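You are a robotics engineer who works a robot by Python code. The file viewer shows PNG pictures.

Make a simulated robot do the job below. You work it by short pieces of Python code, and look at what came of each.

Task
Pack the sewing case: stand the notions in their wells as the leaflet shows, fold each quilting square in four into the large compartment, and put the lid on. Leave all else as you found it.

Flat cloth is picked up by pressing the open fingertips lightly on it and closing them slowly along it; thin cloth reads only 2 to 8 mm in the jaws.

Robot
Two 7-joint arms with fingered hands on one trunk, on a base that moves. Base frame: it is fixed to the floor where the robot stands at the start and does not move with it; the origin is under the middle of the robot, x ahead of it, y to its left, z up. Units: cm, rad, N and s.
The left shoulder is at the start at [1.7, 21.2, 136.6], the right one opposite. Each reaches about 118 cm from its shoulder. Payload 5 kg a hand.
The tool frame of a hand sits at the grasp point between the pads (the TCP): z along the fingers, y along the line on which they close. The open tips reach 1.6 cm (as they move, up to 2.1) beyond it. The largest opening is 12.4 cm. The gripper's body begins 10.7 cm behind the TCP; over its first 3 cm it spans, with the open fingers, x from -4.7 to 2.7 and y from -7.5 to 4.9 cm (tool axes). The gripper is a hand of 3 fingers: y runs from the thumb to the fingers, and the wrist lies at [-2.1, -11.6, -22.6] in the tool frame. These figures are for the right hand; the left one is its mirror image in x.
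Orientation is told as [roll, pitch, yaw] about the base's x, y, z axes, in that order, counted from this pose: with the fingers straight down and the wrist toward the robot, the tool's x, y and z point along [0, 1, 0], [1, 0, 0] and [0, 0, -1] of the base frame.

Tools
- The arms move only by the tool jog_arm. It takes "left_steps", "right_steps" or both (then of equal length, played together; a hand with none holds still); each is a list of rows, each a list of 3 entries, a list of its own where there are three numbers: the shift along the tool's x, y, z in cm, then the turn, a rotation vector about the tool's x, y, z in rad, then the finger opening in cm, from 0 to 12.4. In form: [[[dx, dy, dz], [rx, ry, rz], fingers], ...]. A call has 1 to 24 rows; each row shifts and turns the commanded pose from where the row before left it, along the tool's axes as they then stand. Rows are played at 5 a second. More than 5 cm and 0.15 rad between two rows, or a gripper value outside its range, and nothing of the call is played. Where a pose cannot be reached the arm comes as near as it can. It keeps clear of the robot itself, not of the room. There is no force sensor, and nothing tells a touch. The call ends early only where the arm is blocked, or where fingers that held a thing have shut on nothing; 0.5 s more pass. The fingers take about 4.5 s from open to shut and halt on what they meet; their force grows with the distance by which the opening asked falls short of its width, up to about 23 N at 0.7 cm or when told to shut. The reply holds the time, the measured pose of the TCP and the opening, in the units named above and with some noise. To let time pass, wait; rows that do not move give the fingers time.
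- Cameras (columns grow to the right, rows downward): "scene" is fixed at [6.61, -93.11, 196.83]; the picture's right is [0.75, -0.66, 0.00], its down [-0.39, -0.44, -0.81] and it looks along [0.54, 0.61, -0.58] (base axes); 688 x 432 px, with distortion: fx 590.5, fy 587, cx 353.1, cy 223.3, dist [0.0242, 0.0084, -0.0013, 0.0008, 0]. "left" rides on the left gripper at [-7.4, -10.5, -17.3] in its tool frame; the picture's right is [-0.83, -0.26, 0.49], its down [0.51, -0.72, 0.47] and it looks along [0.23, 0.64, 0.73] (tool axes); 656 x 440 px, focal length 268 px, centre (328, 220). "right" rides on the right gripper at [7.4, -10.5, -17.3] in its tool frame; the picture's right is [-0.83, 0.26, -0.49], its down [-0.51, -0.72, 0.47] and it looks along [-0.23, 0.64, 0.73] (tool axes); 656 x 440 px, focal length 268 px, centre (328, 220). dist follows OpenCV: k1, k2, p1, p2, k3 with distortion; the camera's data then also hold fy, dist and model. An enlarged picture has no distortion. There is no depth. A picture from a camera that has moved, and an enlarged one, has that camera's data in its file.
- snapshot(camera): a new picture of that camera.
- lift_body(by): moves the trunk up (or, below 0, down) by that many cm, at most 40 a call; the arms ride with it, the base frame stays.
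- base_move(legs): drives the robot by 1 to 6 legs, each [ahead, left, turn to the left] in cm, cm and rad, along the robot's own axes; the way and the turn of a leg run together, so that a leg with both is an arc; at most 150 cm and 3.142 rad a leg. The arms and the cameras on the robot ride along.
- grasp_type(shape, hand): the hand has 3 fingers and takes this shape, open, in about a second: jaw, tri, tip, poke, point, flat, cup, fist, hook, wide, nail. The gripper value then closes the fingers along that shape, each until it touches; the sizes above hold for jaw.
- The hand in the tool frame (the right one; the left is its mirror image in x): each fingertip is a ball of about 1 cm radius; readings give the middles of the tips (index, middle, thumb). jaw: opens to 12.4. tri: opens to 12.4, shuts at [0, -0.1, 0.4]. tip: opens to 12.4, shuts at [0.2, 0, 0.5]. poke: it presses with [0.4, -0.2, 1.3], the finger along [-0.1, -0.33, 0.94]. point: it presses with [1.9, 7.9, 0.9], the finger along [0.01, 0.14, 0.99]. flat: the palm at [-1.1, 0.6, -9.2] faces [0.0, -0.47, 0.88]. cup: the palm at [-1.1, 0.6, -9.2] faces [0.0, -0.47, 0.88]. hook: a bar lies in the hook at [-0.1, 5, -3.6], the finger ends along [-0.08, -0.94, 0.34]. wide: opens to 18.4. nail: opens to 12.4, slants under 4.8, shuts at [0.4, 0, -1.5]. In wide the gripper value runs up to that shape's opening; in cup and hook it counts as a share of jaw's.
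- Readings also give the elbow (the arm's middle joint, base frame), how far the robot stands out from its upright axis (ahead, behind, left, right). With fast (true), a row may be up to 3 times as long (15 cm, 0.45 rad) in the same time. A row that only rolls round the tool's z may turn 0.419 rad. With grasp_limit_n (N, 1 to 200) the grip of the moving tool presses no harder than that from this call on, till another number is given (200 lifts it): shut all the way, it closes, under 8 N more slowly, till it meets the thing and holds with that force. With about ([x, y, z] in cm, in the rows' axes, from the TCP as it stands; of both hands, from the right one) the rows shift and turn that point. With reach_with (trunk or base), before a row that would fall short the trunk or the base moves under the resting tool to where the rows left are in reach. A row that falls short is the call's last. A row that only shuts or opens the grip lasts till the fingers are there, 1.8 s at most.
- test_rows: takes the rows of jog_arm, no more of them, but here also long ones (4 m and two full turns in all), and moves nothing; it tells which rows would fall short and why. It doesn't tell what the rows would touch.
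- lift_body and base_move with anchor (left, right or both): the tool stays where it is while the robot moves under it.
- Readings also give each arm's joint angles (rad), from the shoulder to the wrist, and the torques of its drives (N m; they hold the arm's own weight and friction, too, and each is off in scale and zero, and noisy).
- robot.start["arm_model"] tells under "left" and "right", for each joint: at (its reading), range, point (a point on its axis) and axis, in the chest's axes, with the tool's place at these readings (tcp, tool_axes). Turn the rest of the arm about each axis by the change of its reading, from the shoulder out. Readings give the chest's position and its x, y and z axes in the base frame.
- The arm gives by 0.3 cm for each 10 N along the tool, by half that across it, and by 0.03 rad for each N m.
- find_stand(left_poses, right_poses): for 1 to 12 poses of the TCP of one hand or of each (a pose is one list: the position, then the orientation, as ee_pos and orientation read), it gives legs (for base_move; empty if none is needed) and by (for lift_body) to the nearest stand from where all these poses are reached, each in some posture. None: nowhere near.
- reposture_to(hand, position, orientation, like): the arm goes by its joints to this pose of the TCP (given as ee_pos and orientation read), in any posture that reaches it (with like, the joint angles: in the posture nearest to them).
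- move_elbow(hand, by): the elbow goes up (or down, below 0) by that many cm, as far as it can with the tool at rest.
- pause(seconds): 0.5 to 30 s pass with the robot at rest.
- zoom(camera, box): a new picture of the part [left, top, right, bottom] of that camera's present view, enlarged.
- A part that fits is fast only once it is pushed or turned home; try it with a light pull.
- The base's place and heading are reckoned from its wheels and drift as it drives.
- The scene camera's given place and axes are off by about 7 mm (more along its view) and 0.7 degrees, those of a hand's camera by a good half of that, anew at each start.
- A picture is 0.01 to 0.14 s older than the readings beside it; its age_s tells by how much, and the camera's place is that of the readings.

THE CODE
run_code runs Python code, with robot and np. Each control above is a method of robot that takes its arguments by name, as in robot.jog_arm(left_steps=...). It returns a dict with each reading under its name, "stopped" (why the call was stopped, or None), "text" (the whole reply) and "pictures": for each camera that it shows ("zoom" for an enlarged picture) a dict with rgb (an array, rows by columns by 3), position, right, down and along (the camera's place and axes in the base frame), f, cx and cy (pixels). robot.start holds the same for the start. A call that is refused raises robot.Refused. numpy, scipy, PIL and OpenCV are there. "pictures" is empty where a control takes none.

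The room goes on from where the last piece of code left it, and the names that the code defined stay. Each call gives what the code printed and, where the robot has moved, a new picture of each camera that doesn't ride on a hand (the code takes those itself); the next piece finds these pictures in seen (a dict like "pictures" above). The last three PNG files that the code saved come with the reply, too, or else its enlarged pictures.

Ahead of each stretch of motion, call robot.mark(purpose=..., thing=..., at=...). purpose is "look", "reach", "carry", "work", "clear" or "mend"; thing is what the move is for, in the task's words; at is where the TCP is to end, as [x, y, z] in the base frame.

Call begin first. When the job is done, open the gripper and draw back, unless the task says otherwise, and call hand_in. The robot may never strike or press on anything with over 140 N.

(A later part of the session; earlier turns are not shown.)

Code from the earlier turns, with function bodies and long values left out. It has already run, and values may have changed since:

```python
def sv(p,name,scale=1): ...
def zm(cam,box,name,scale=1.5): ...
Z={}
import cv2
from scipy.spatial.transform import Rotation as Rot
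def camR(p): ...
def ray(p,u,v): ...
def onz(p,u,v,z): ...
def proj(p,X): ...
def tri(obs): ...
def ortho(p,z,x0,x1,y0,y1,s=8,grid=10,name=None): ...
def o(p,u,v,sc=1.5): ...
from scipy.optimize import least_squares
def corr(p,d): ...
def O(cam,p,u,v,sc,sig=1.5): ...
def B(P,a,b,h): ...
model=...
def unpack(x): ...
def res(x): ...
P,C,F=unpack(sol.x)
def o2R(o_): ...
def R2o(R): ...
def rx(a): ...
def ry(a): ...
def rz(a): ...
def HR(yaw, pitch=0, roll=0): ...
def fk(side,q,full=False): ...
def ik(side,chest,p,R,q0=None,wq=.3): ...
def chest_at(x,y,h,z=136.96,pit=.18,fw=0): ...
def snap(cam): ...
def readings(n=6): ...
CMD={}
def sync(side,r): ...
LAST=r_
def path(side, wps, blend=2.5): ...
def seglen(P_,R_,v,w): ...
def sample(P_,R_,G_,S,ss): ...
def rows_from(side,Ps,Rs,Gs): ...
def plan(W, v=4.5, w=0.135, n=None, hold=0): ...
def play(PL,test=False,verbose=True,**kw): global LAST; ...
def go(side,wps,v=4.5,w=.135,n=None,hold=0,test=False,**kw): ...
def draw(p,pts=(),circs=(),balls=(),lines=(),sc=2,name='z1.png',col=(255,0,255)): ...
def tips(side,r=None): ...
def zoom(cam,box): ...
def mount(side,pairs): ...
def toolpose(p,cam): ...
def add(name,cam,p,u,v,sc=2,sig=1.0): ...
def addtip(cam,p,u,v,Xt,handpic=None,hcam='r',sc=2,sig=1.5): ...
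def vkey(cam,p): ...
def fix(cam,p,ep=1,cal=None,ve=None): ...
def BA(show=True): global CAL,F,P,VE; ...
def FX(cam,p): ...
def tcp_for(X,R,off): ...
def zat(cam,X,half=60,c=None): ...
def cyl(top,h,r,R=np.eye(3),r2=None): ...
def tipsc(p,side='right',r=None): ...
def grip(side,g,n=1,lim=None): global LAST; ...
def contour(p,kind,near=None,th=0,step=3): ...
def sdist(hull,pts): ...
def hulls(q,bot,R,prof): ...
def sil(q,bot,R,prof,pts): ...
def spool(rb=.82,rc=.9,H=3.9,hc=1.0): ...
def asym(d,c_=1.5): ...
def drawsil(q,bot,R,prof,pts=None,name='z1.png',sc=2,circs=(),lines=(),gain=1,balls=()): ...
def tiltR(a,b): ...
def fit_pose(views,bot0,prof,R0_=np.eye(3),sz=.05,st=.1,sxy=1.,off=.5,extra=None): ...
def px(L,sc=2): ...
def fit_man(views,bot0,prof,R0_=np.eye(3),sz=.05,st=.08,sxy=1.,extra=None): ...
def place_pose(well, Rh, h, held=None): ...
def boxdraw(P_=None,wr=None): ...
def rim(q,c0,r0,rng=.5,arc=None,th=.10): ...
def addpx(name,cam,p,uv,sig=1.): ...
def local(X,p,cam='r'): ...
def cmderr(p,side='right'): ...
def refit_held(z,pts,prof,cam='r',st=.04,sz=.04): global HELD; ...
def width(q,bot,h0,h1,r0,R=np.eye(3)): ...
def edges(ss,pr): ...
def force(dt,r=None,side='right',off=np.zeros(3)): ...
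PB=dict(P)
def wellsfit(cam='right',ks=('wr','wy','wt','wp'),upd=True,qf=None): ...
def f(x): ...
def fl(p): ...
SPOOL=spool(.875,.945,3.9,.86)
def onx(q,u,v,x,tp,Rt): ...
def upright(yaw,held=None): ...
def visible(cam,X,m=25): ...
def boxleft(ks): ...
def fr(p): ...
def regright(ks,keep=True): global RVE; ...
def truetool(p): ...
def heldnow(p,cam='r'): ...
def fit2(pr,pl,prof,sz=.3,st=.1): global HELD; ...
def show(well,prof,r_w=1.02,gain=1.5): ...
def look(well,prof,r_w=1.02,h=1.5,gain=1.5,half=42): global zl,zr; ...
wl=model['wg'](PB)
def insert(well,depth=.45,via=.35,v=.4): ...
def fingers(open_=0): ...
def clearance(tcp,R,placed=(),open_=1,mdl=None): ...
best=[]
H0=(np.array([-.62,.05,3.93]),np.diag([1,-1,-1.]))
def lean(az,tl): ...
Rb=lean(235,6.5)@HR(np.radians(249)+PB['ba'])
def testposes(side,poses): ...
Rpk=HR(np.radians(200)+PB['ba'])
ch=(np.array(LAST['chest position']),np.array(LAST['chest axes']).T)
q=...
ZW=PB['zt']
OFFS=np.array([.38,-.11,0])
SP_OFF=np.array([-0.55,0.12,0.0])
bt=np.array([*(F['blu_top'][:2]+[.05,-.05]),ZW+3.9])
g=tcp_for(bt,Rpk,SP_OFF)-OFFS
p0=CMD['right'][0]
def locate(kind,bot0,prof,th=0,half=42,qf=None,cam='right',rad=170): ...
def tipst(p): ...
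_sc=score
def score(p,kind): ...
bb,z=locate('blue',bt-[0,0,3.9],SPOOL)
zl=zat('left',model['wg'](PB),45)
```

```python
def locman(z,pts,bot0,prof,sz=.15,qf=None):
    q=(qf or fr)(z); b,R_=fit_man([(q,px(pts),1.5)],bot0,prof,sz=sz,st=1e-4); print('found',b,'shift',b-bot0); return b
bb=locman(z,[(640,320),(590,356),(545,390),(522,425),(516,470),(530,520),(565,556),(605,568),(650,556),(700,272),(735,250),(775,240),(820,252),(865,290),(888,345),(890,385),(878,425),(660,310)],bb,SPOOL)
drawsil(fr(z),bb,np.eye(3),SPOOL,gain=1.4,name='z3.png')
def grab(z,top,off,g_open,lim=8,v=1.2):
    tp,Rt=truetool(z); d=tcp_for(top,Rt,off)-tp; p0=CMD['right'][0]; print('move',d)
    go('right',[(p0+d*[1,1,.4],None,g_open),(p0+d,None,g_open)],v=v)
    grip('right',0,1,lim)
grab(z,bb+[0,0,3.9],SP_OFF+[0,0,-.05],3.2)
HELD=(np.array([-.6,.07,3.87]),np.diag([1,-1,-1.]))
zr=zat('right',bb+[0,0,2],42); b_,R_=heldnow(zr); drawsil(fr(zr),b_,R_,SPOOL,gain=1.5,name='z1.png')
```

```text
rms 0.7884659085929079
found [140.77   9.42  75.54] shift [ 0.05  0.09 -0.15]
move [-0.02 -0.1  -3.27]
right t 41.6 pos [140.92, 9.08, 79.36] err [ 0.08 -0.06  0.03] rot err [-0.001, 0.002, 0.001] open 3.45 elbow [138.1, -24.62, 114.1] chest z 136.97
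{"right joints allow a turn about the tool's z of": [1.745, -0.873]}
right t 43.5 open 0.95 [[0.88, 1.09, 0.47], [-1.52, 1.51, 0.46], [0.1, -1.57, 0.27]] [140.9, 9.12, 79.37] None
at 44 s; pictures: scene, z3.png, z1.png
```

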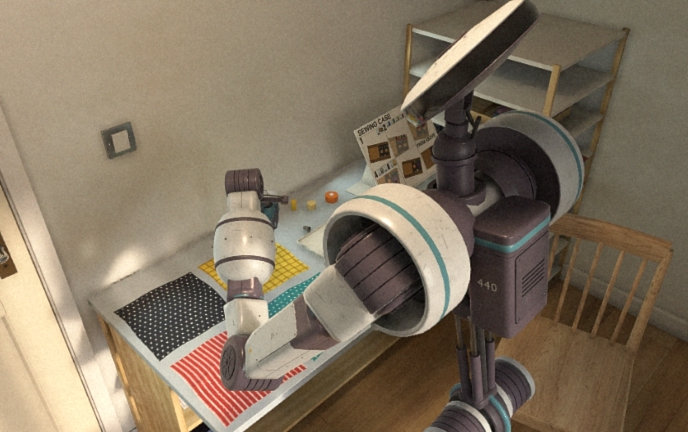

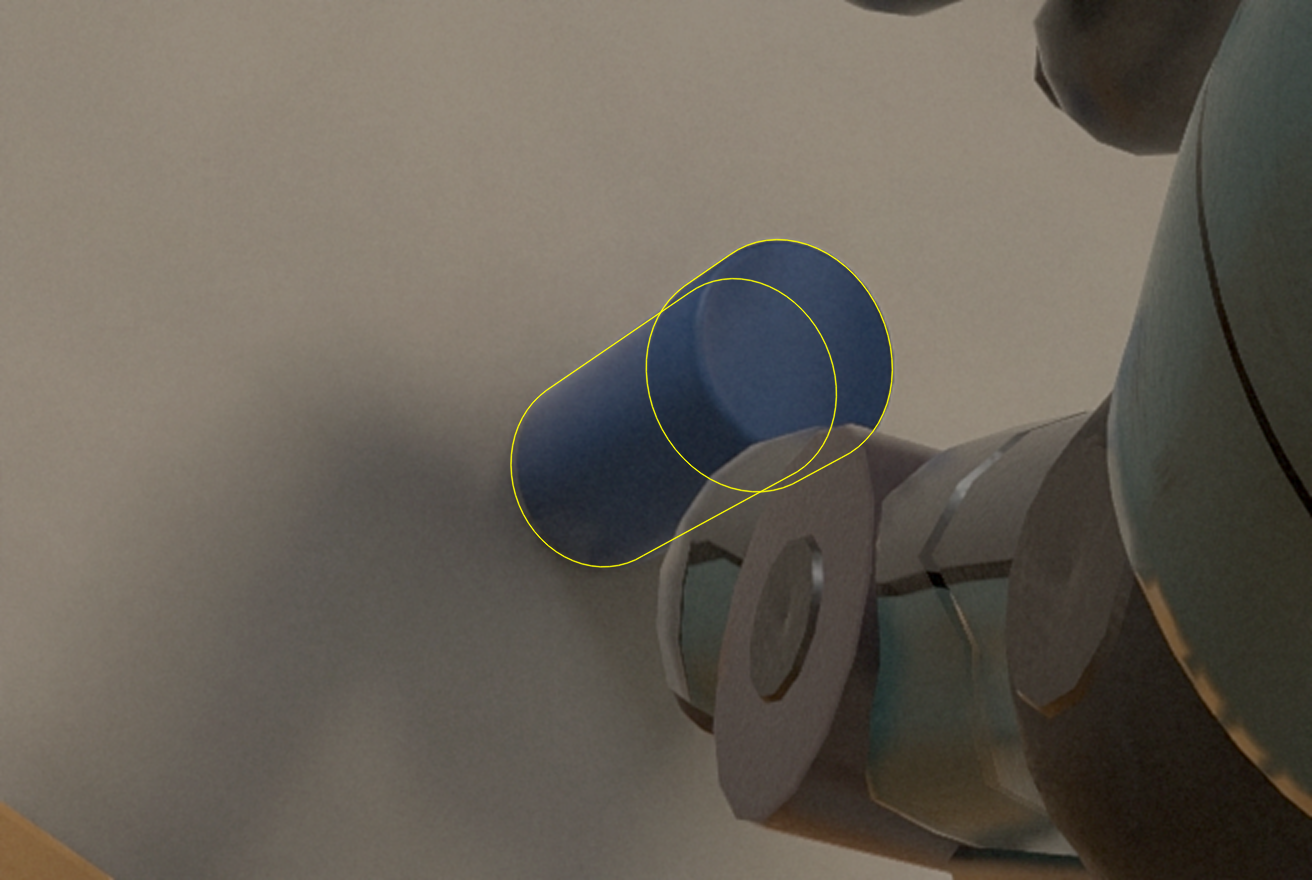

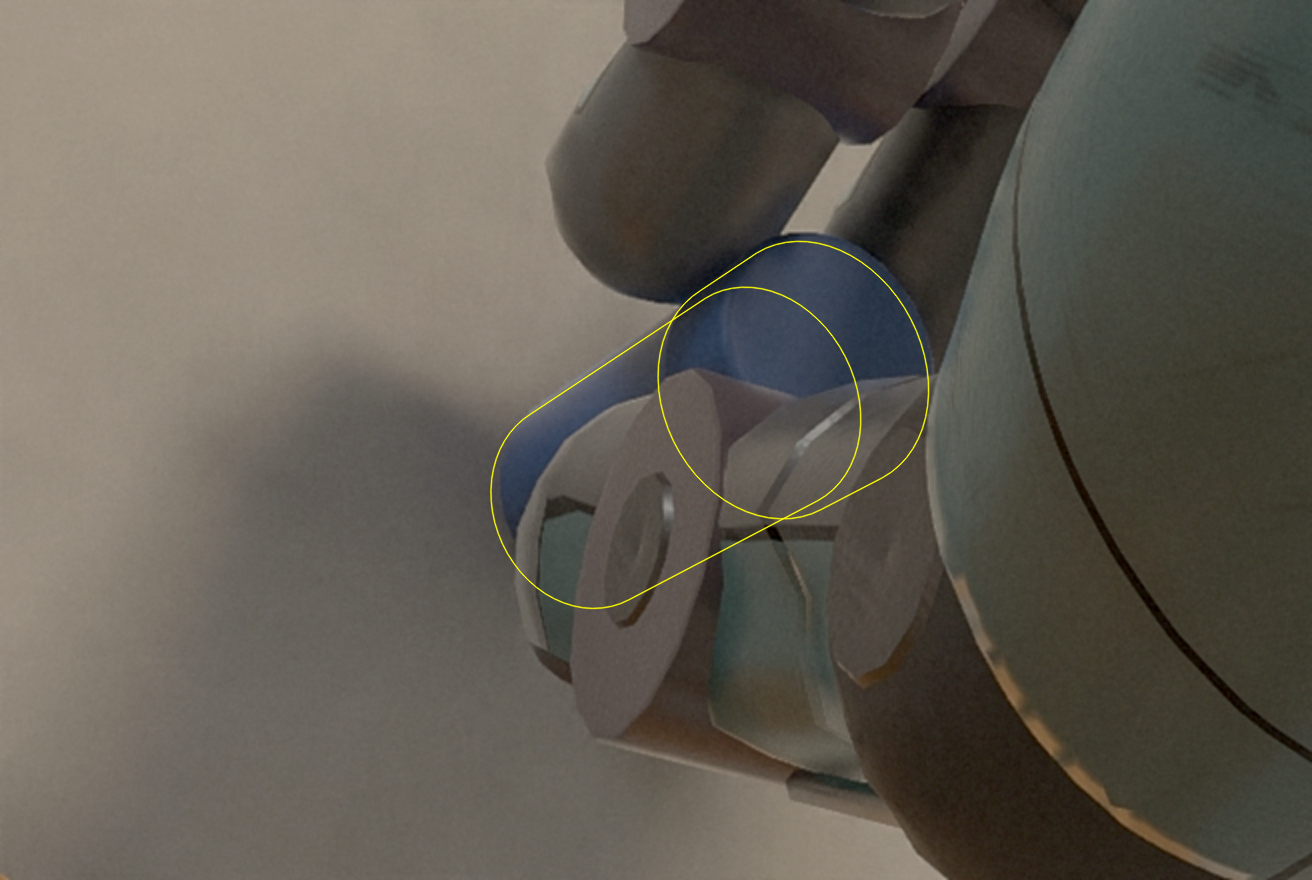

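```python
HELD=(np.array([-.62,.12,3.82]),np.diag([1,-1,-1.]))
wl=model['wb'](PB); OFFS=np.array([.45,.1,0])
robot.mark(purpose='carry',thing='blue spool',at=list(place_pose(wl,Rb,-.35)))
p0=CMD['right'][0]; hv=place_pose(wl,Rb,2.0)-OFFS
go('right',[(p0+[0,0,3],None,0),(p0+[-2,0,7.5],HR(np.radians(215)+PB['ba']),0),(hv+[.8,0,3.6],Rb,0),(hv,Rb,0)],v=[2.5,3,4,1.5],hold=1)
T0=np.array(LAST['right_joint torques']); print(LAST['right_joint angles'])
regright(['wr','wy','wt','wp','wh','ww','wn'])
look(wl,SPOOL,h=2.5)
drawsil(fr(snap('right')),None,None,None,circs=boxdraw(PB)[1],lines=boxdraw(PB)[0],name='z3.png',gain=1.3)
```

```text
right t 46.5 pos [127.56, 13.25, 82.94] err [ 0.1  -0.   -0.01] rot err [0.0, 0.002, -0.006] open 0.93 elbow [137.2, -19.0, 117.68] chest z 136.98
{"right joints allow a turn about the tool's z of": [2.094, -0.698]}
[0.871, 1.051, -0.927, 1.37, 1.48, -1.808, -2.553]
wr 1.196 9 [-0.04  0.05  0.  ]
wp 2.728 39 [-0.02  0.05  0.  ]
wh 0.966 8 [0.11 0.12 0.  ]
ww 1.723 36 [-0.02  0.01  0.  ]
wn 0.816 72 [-0.  0.  0.]
RVE [ 0.57 -0.02  0.19] [ 0.22 -0.18 -0.25] tcp offset [0.6  0.09 0.14]
foot-well [ 0.04 -0.32  2.13] axis [-0.058, -0.102, 0.993] [[0.89, 0.97, 0.48], [-1.6, 1.41, 0.51], [0.1, -1.57, 0.27]]
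at 46 s; pictures: scene, z1.png, z2.png, z3.png
```

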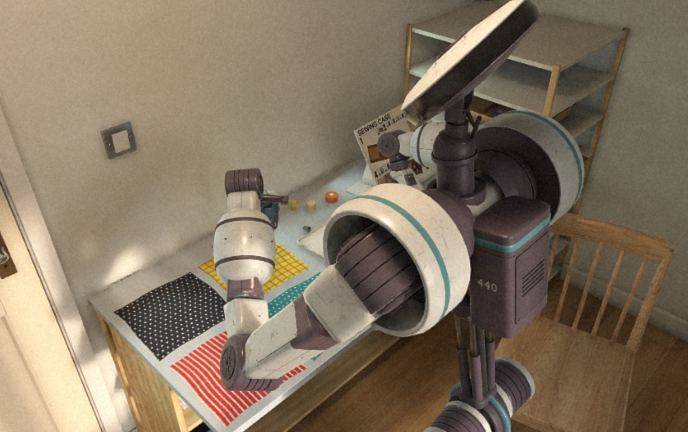

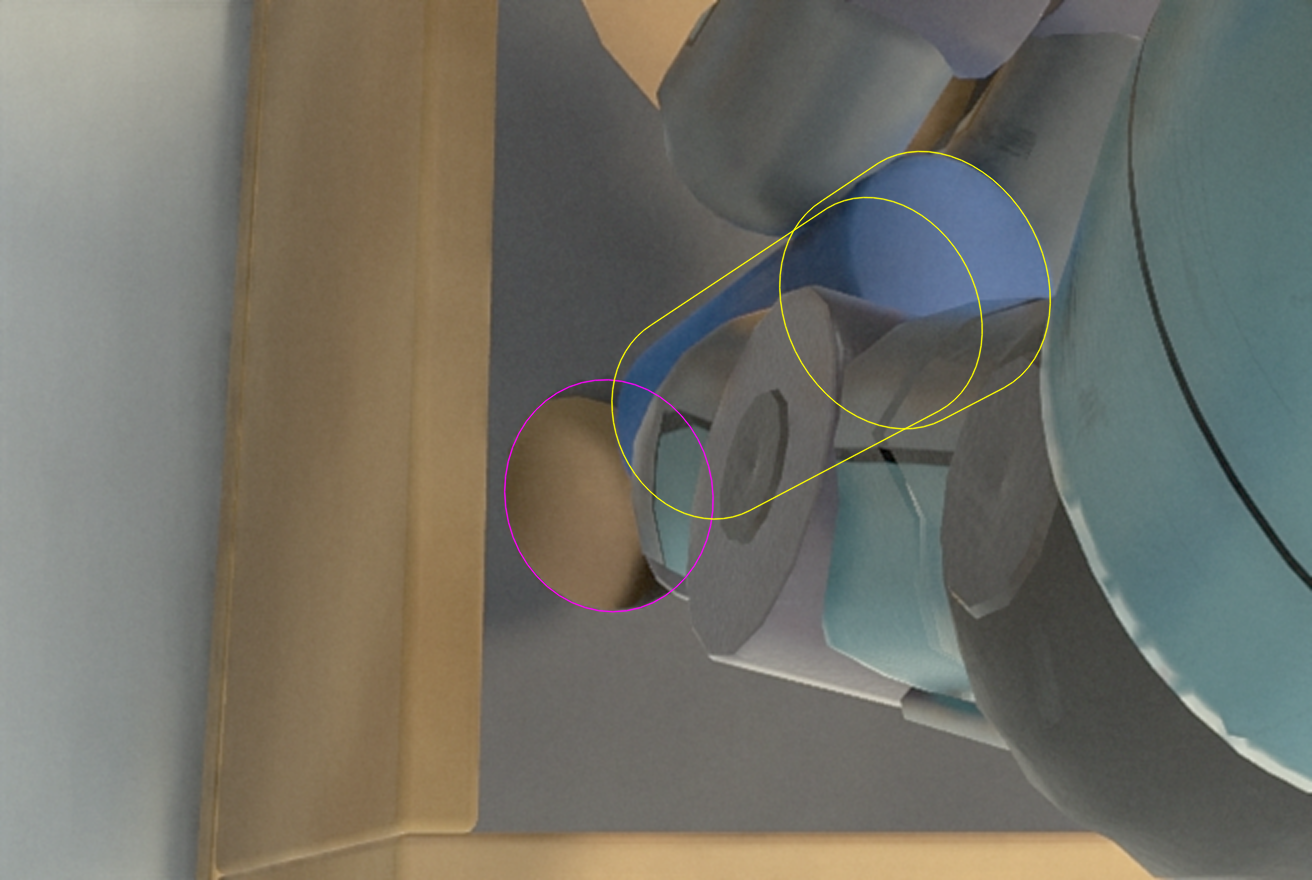

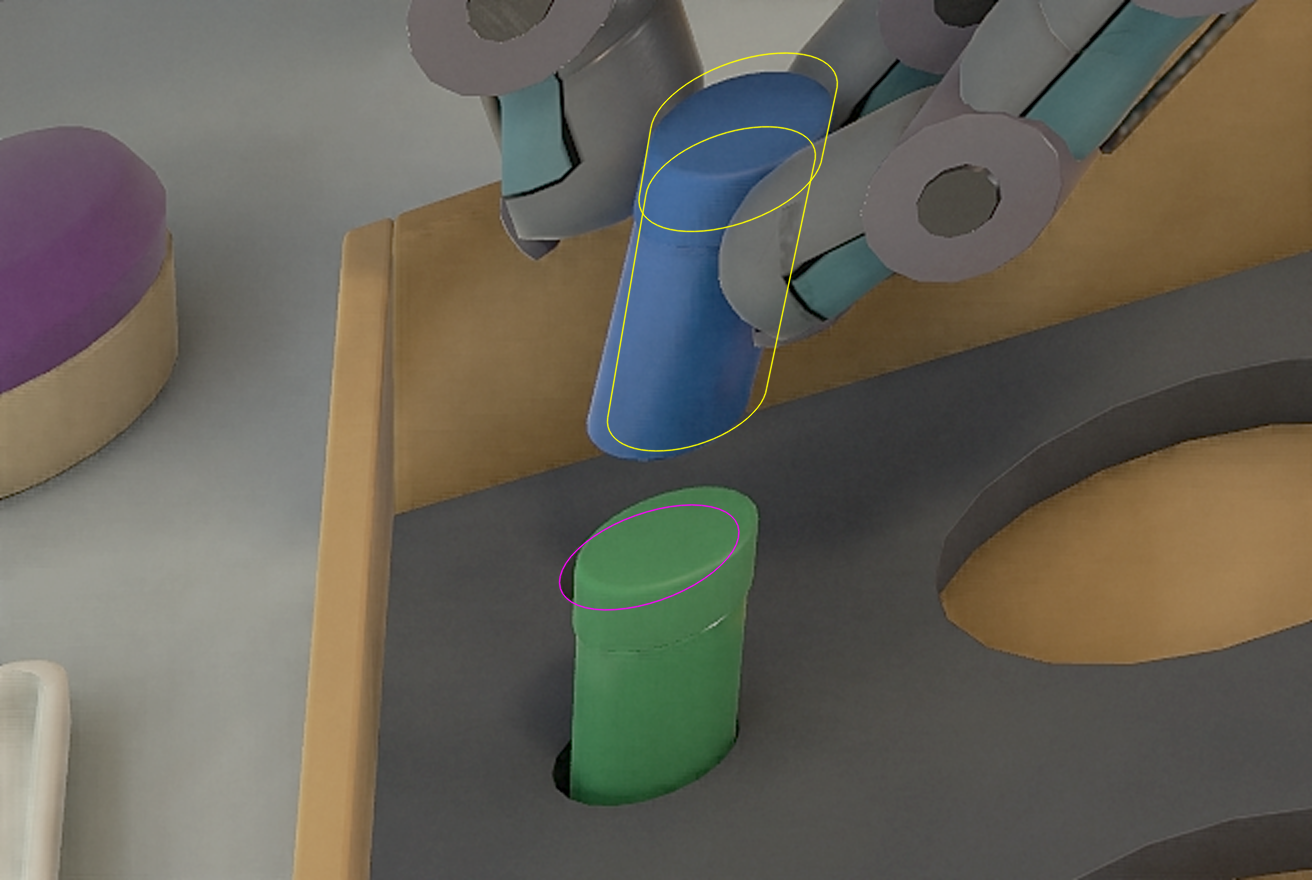

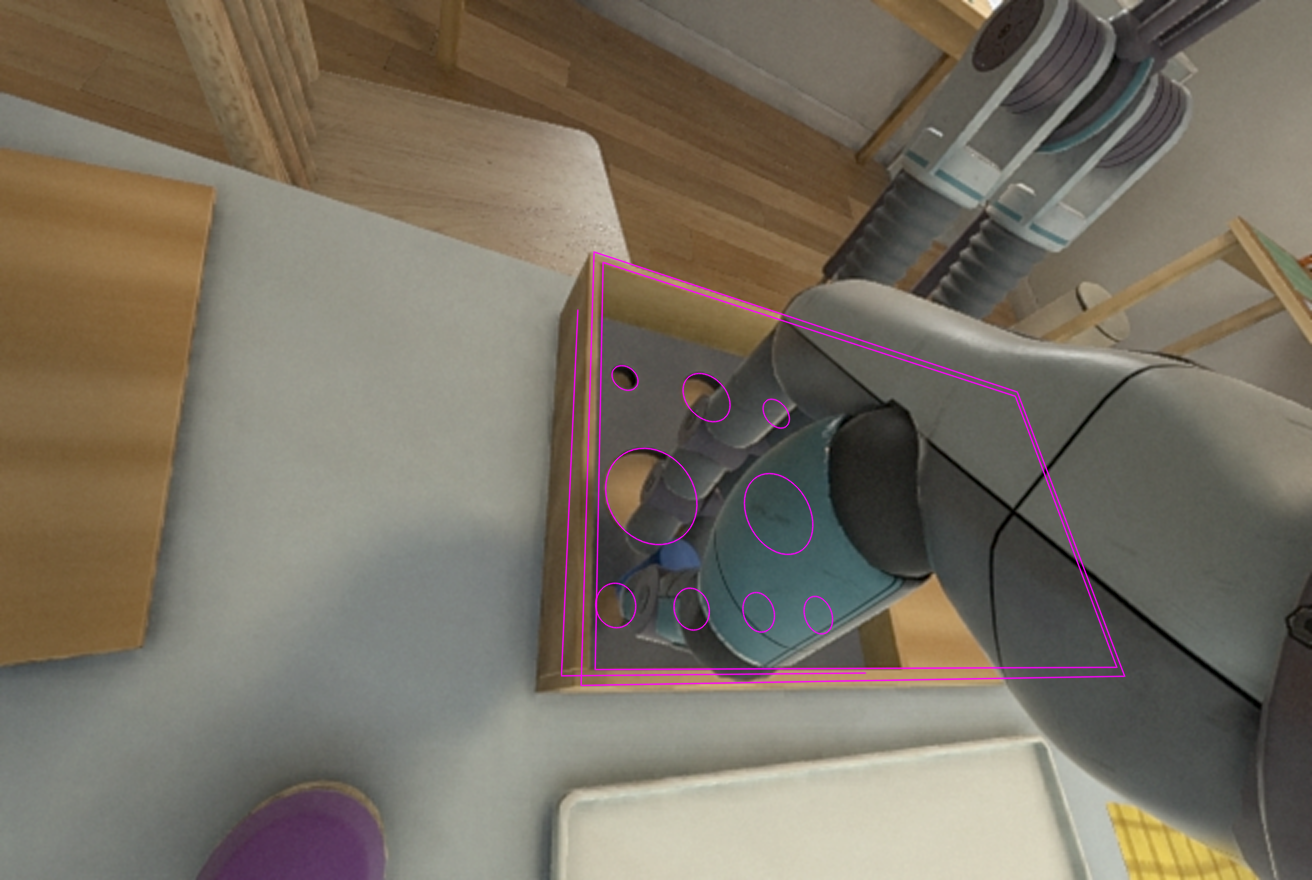

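```python
regright(['wb','wp','ww','wn'])
b_,R_=fit2([(780,251),(730,283),(680,318),(645,345),(623,378),(616,412),(620,445),(631,468),(915,152),(950,157),(990,180),(1025,220),(1045,265),(1049,292)],
 [(632,225),(617,292),(602,360),(587,425),(594,445),(620,457),(650,459),(700,447),(735,425),(748,405),(757,355),(648,155),(665,118),(700,91),(745,75),(785,72),(818,84),(832,105)],SPOOL)
show(wl,SPOOL)
tp,Rt=truetool(zr)
for d in (.25,.35,.45): print(d,clearance(tp+wl-[0,0,d]-b_,Rt,[('wg',(.945,3.9))],0),clearance(tp+wl-[0,0,d]-b_,Rt,[('wg',(.945,3.9))],1))
```

```text
wb 1.019 37 [ 0.   -0.01  0.  ]
wp 2.727 39 [-0.02  0.01  0.  ]
ww 1.731 36 [-0.02  0.02  0.  ]
wn 0.813 72 [-0. -0.  0.]
RVE [ 0.56 -0.01  0.2 ] [ 0.2  -0.22 -0.24] tcp offset [0.6  0.1  0.14]
rms 1.3061353794772155
held [-0.73 -0.02  3.92] [0.007, 0.055, -0.998] foot [127.59  13.83  79.17] axis [-0.066, -0.156, 0.986]
foot-well [-0.02 -0.14  2.05] axis [-0.066, -0.156, 0.986] [[0.89, 0.97, 0.48], [-1.6, 1.41, 0.51], [0.1, -1.57, 0.27]]
0.25 {'back': 0.63, 'front': 10.83, 'right': 0.26, 'div': 11.42, 'foam': 2.0, 'wg': 0.95} {'back': 0.45, 'front': 10.65, 'right': 0.19, 'div': 11.34, 'foam': 1.95, 'wg': 1.03}
0.35 {'back': 0.59, 'front': 10.81, 'right': 0.24, 'div': 11.39, 'foam': 1.9, 'wg': 0.95} {'back': 0.42, 'front': 10.63, 'right': 0.16, 'div': 11.31, 'foam': 1.85, 'wg': 1.03}
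0.45 {'back': 0.54, 'front': 10.8, 'right': 0.22, 'div': 11.36, 'foam': 1.8, 'wg': 0.95} {'back': 0.38, 'front': 10.61, 'right': 0.15, 'div': 11.28, 'foam': 1.75, 'wg': 1.03}
at 46 s; pictures: z1.png, z2.png
```

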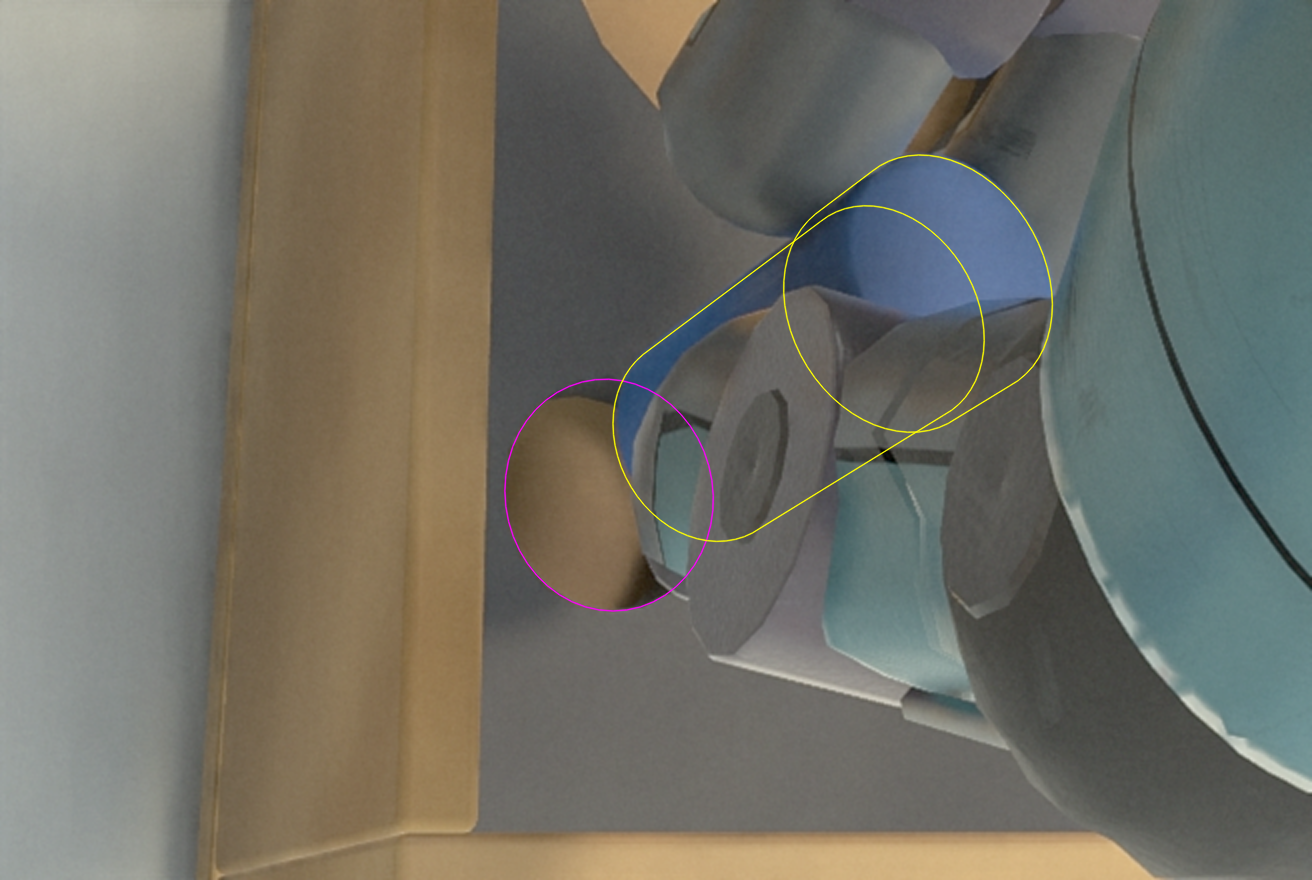

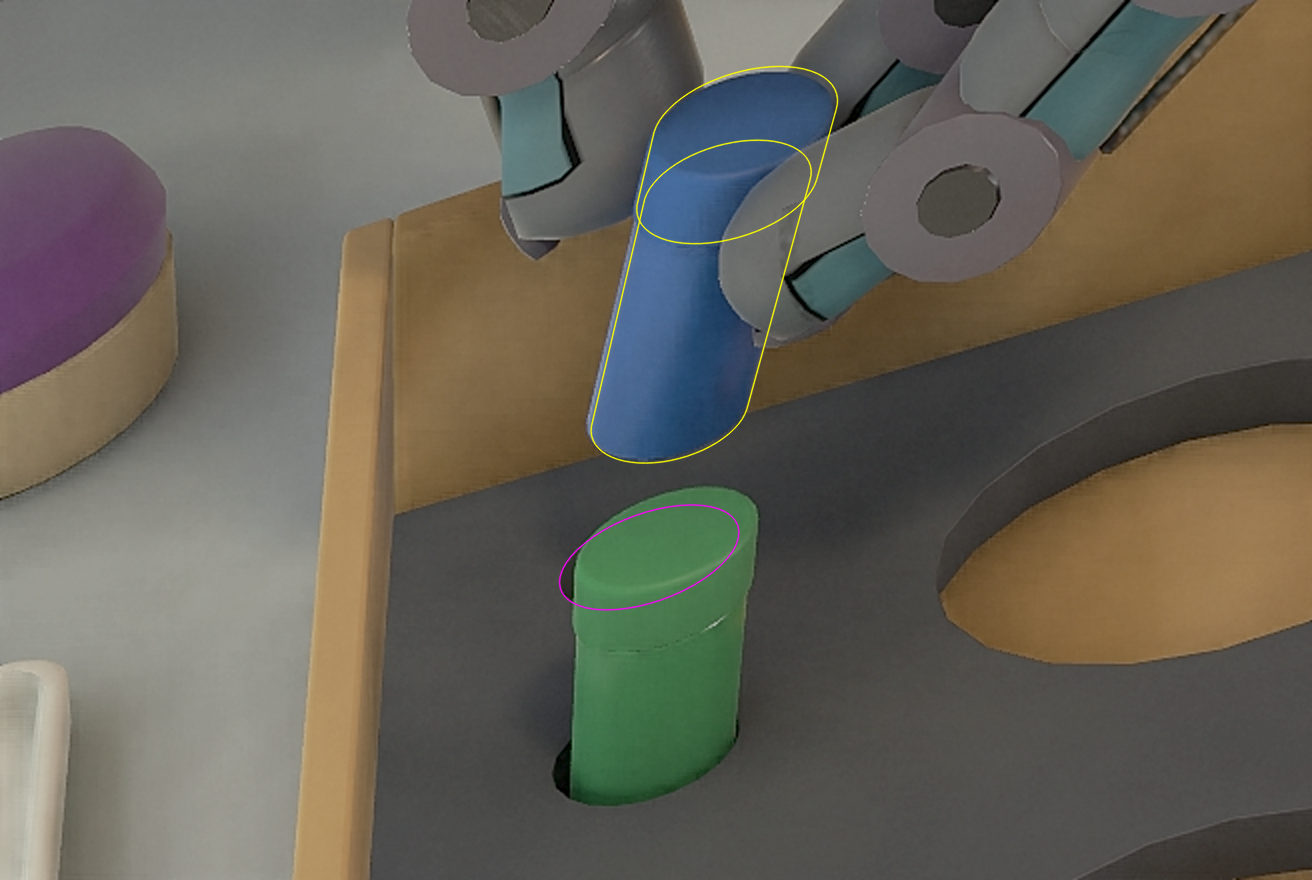

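```python
def insert(well,depth=.45,via=.35,v=.4,Q=np.eye(3)):
    b_,R_=heldnow(zr); p0,Rc,_=CMD['right']; tp,Rt=truetool(zr); arm=Q@(tp-b_)-(tp-b_); ax=Q@R_[:,2]
    base=p0+arm+well-b_
    go('right',[(base+ax*via+[-ax[0]*.2,-ax[1]*.2,0],Q@Rc,None),(base-ax*depth+[ax[0]*.2,ax[1]*.2,0],None,None)],v=[max(v,.6),v])
    print('force',force(np.array(LAST['right_joint torques'])-T0)[0])
insert(wl,.38,.4,.35,rx(-np.radians(2.5))); look(wl,SPOOL)
```

```text
right t 48.0 pos [127.54, 13.61, 80.56] err [0.05 0.03 0.02] rot err [0.002, -0.002, -0.005] open 0.78 elbow [135.58, -17.61, 116.3] chest z 136.98
{"right joints allow a turn about the tool's z of": [2.269, -0.524]}
force [0.16 0.33 0.4 ]
foot-well [-0.02  0.06 -0.32] axis [-0.067, -0.115, 0.991] [[0.89, 0.97, 0.48], [-1.6, 1.41, 0.51], [0.01, -1.51, 0.45]]
at 48 s; pictures: scene, z1.png, z2.png
```

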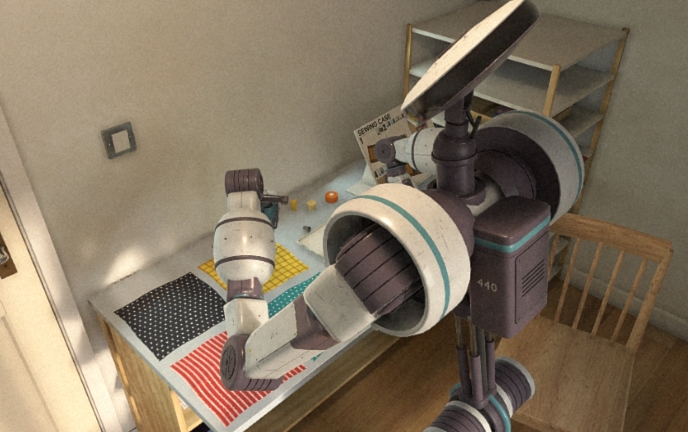

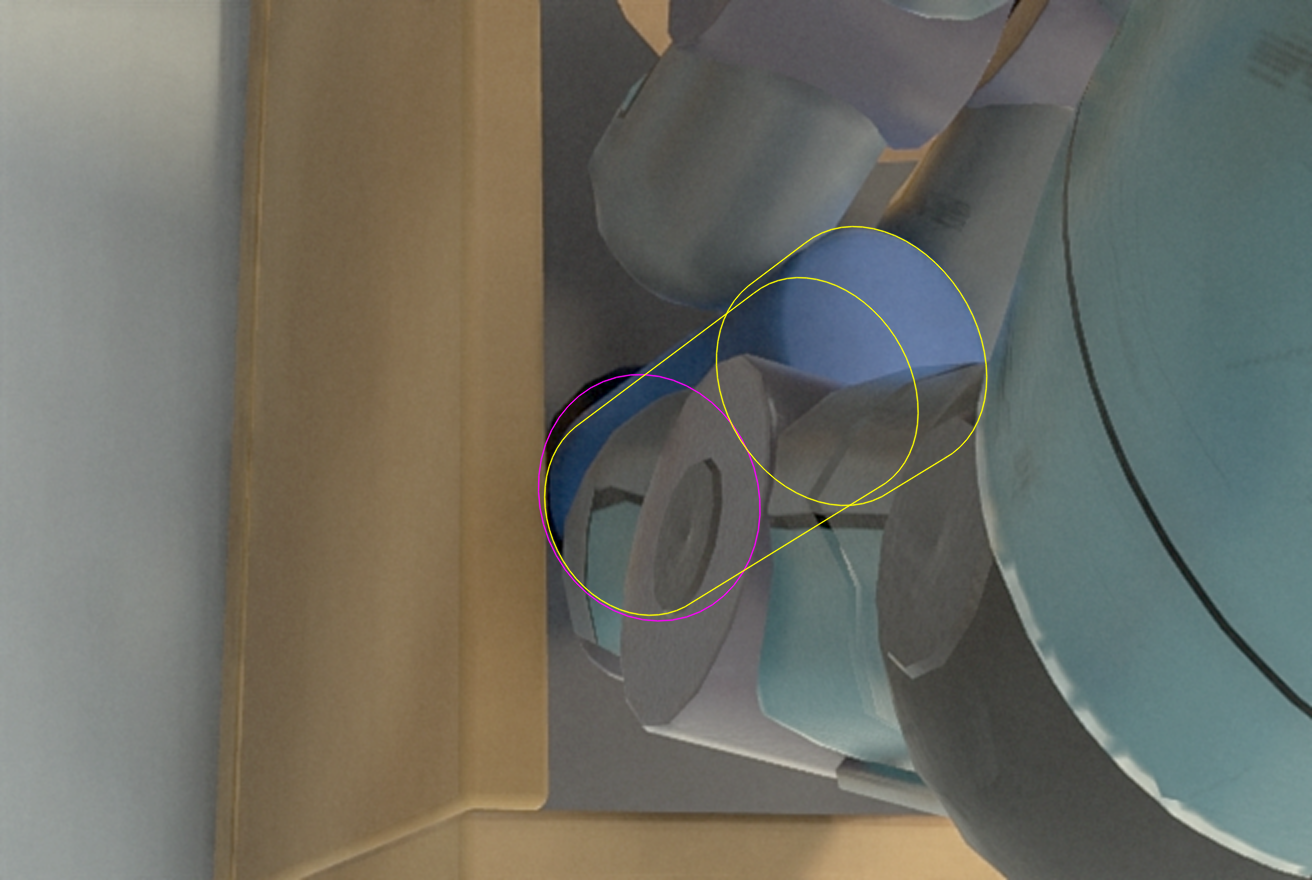

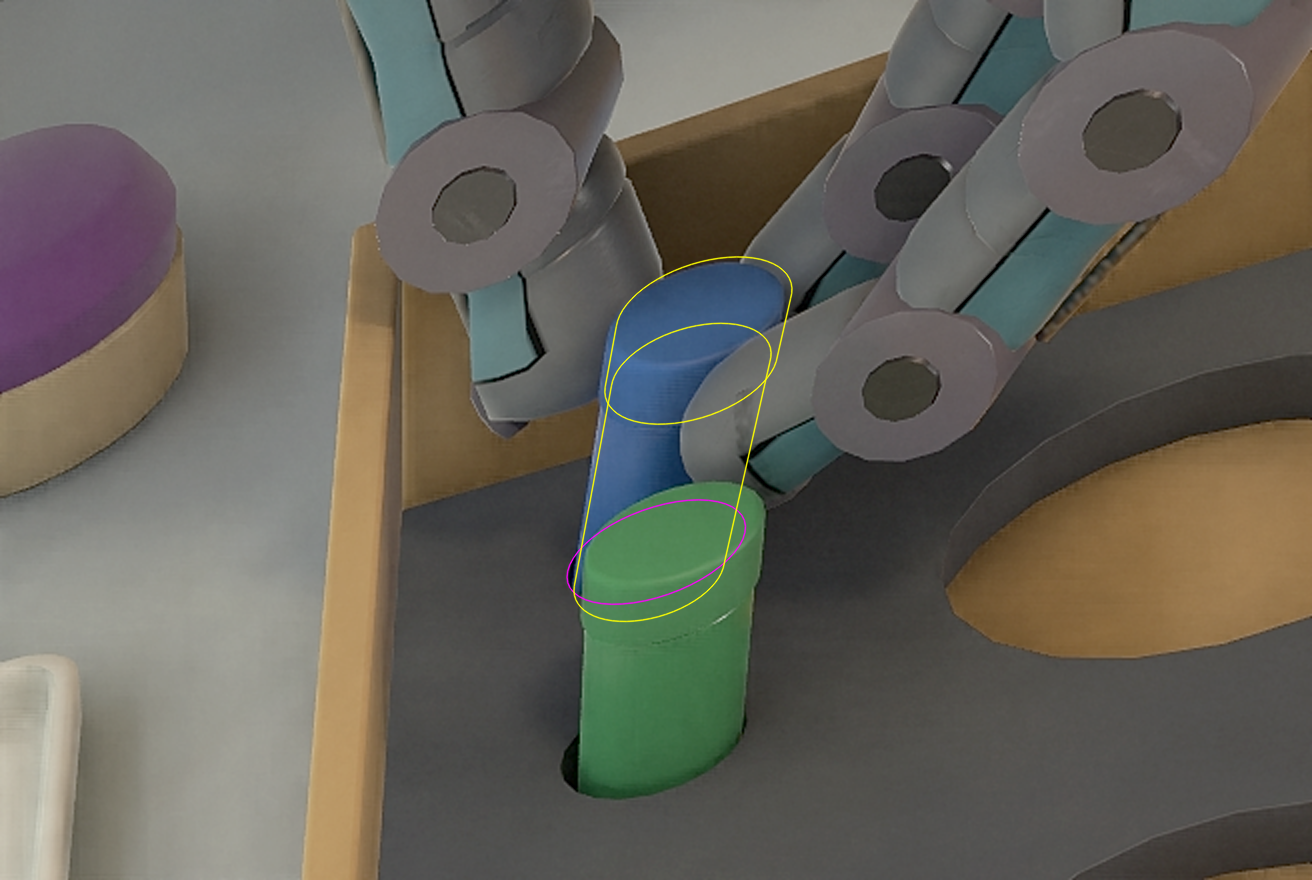

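```python
robot.mark(purpose='clear',thing='blue spool',at=list(CMD['right'][0]+[0,0,4]))
grip('right',1.9)
yt=np.array([*F['yel_top'][:2],75.62+3.87]); Ry=HR(1.7)
g=tcp_for(yt,Ry,SP_OFF)
p0=CMD['right'][0]
go('right',[(p0+[-.1,-.1,3.8],None,2.0)],v=1.3)
zl=zat('left',model['wb'](PB),45); drawsil(fl(zl),model['wb'](PB)-[0,0,.77],np.eye(3),SPOOL,name='z2.png',gain=1.4)
robot.mark(purpose='reach',thing='yellow spool',at=list(g))
wp=[([122,16,88],HR(3.6),3),([113,28,88],HR(2.5),3.6),(g+[0,-3,6],Ry,3.6),(g+[0,0,3],Ry,3.6)]
go('right',wp,v=[4,4.5,4.5,2],w=.14)
RVE=np.zeros(6)
z=zat('right',yt-[0,0,2],42); drawsil(fr(z),yt-[0,0,3.87],np.eye(3),SPOOL,gain=1.4,name='z1.png')
```

```text
right t 49.3 open 2.02 [[0.87, 1.9, 0.5], [-1.63, 2.03, 0.45], [0.05, -2.12, 0.27]] [127.55, 13.6, 80.57] None
right t 50.5 pos [127.52, 13.5, 84.35] err [0.13 0.02 0.01] rot err [0.004, -0.002, -0.007] open 1.93 elbow [136.7, -18.2, 117.7] chest z 136.98
{"right joints allow a turn about the tool's z of": [2.269, -0.524]}
right t 55.5 pos [106.13, 50.71, 82.43] err [ 0.17  0.05 -0.06] rot err [-0.007, -0.001, 0.002] open 3.55 elbow [116.68, -3.52, 112.39] chest z 136.99
{"right joints allow a turn about the tool's z of": [1.396, -0.524]}
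at 55 s; pictures: scene, z2.png, z1.png
```

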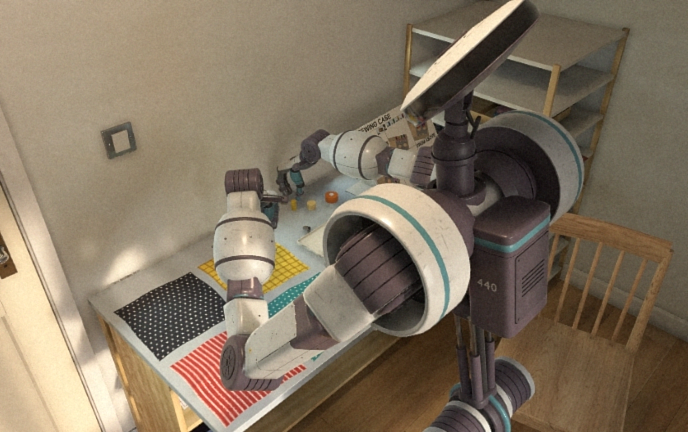

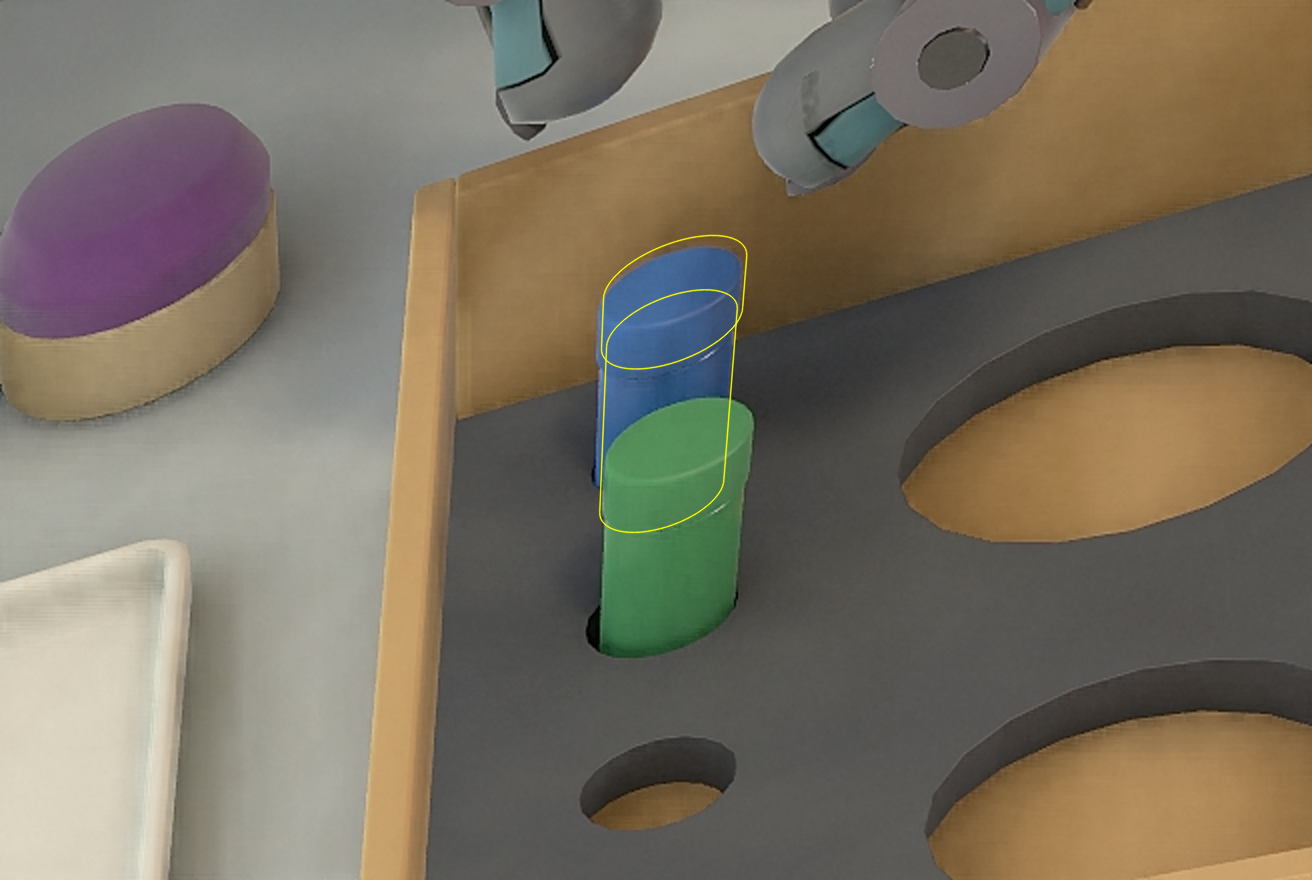

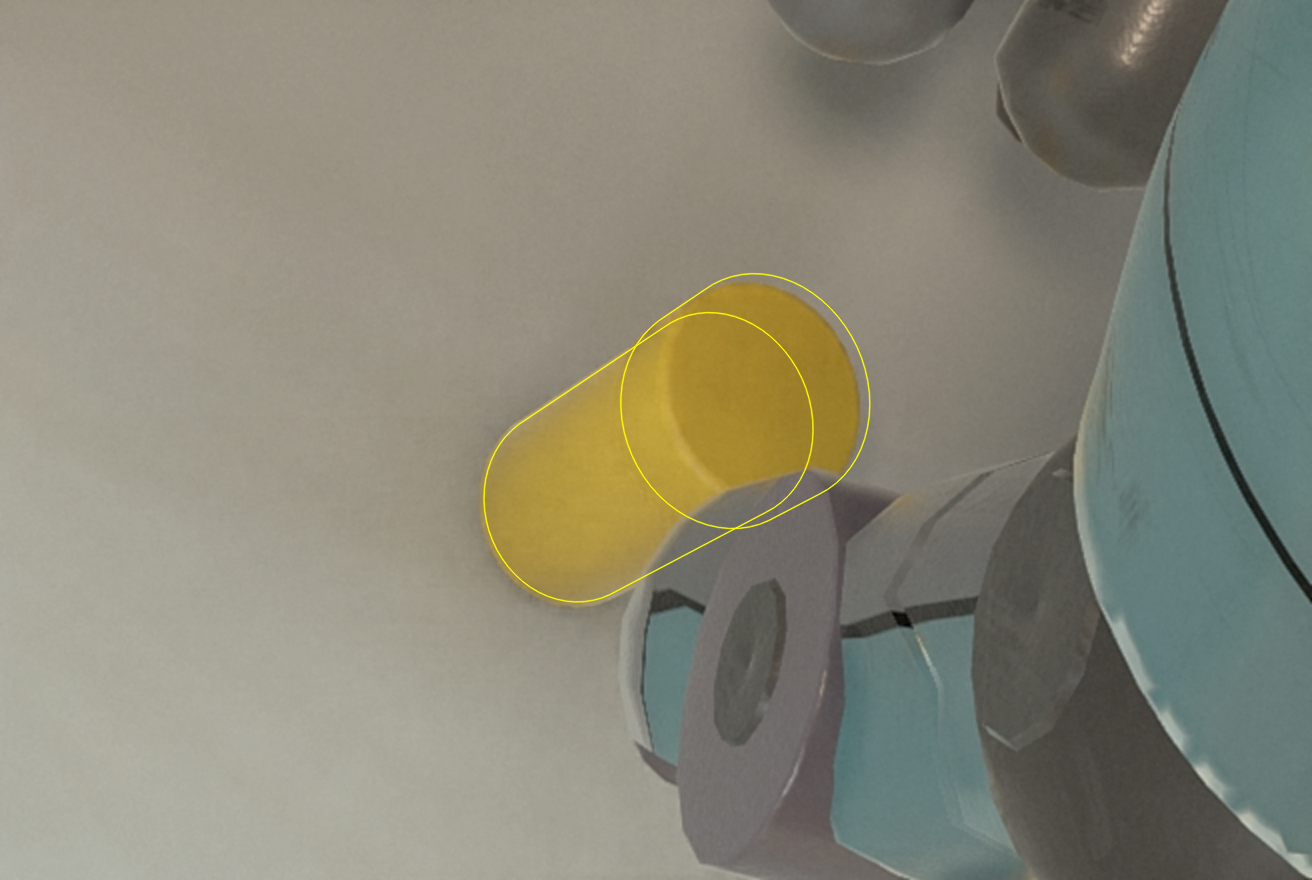

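```python
RY=snap('right'); Z['th_r']=zat('right',F['thim_o']+[0,1,0],45); Z['wax_r']=zat('right',F['wax_top']+[3,0,-1],70)
SPY=spool(.875,.945,3.76,.86)
yb=np.array([*F['yel_top'][:2],75.62])+[0,-.03,0]
grab(z,yb+[0,0,3.76],SP_OFF+[0,0,-.02],3.2)
HELD=(np.array([-.62,.07,3.76]),np.diag([1,-1,-1.]))
print(LAST['right_opening'])
wl=model['wy'](PB); Rq=HR(PB['ba']+np.pi); OFFS=np.array([.38,-.11,0])
robot.mark(purpose='carry',thing='yellow spool',at=list(place_pose(wl,Rq,-.45)))
p0=CMD['right'][0]; hv=place_pose(wl,Rq,1.3)-OFFS
if LAST['right_opening']>.5:
    go('right',[(p0+[0,-.3,3],None,0),(p0+[2,-7,7],HR(1.9),0),(hv+[-.5,2,4.5],HR(PB['ba']+np.pi-.1),0),(hv+[0,0,2.5],Rq,0),(hv,Rq,0)],v=[2.5,4.5,4.5,3,1.5],hold=1)
    T0=np.array(LAST['right_joint torques'])
    RVE=np.array([.32,-.04,.07,*np.radians([-.16,-.24,.13])]); regright(['wt','wp','wh','ww','wn'])
    look(wl,SPY,h=2)
sv(Z['th_r'],'z3.png',2)
```

```text
move [-0.14 -0.09 -3.08]
right t 56.7 pos [105.98, 50.64, 79.39] err [ 0.16  0.07 -0.02] rot err [-0.005, -0.003, 0.001] open 3.3 elbow [115.3, -3.31, 111.6] chest z 136.99
{"right joints allow a turn about the tool's z of": [1.222, -0.524]}
right t 58.4 open 1.02 [[0.87, 1.14, 0.48], [-1.62, 1.63, 0.54], [-0.12, -1.41, 0.37]] [105.98, 50.62, 79.38] None
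1.02
right t 62.3 pos [119.26, 12.62, 82.15] err [ 0.1   0.02 -0.03] rot err [-0.005, -0.001, -0.003] open 1.0 elbow [139.88, -25.5, 116.9] chest z 136.91
{"right joints allow a turn about the tool's z of": [1.047, -1.92]}
wt 2.51 33 [-0.  0.  0.]
wp 2.71 24 [-0.03  0.01  0.  ]
wh 1.065 35 [-0.01 -0.    0.  ]
ww 1.713 39 [0.02 0.01 0.  ]
wn 0.818 41 [-0.01 -0.    0.  ]
RVE [ 0.3  -0.12  0.02] [-0.05 -0.27  0.25] tcp offset [ 0.35 -0.18 -0.04]
foot-well [-0.03 -0.13  1.26] axis [-0.005, 0.006, 1.0] [[0.92, 0.98, 0.55], [-1.53, 1.56, 0.48], [-0.12, -1.41, 0.37]]
at 62 s; pictures: scene, z1.png, z2.png, z3.png
```

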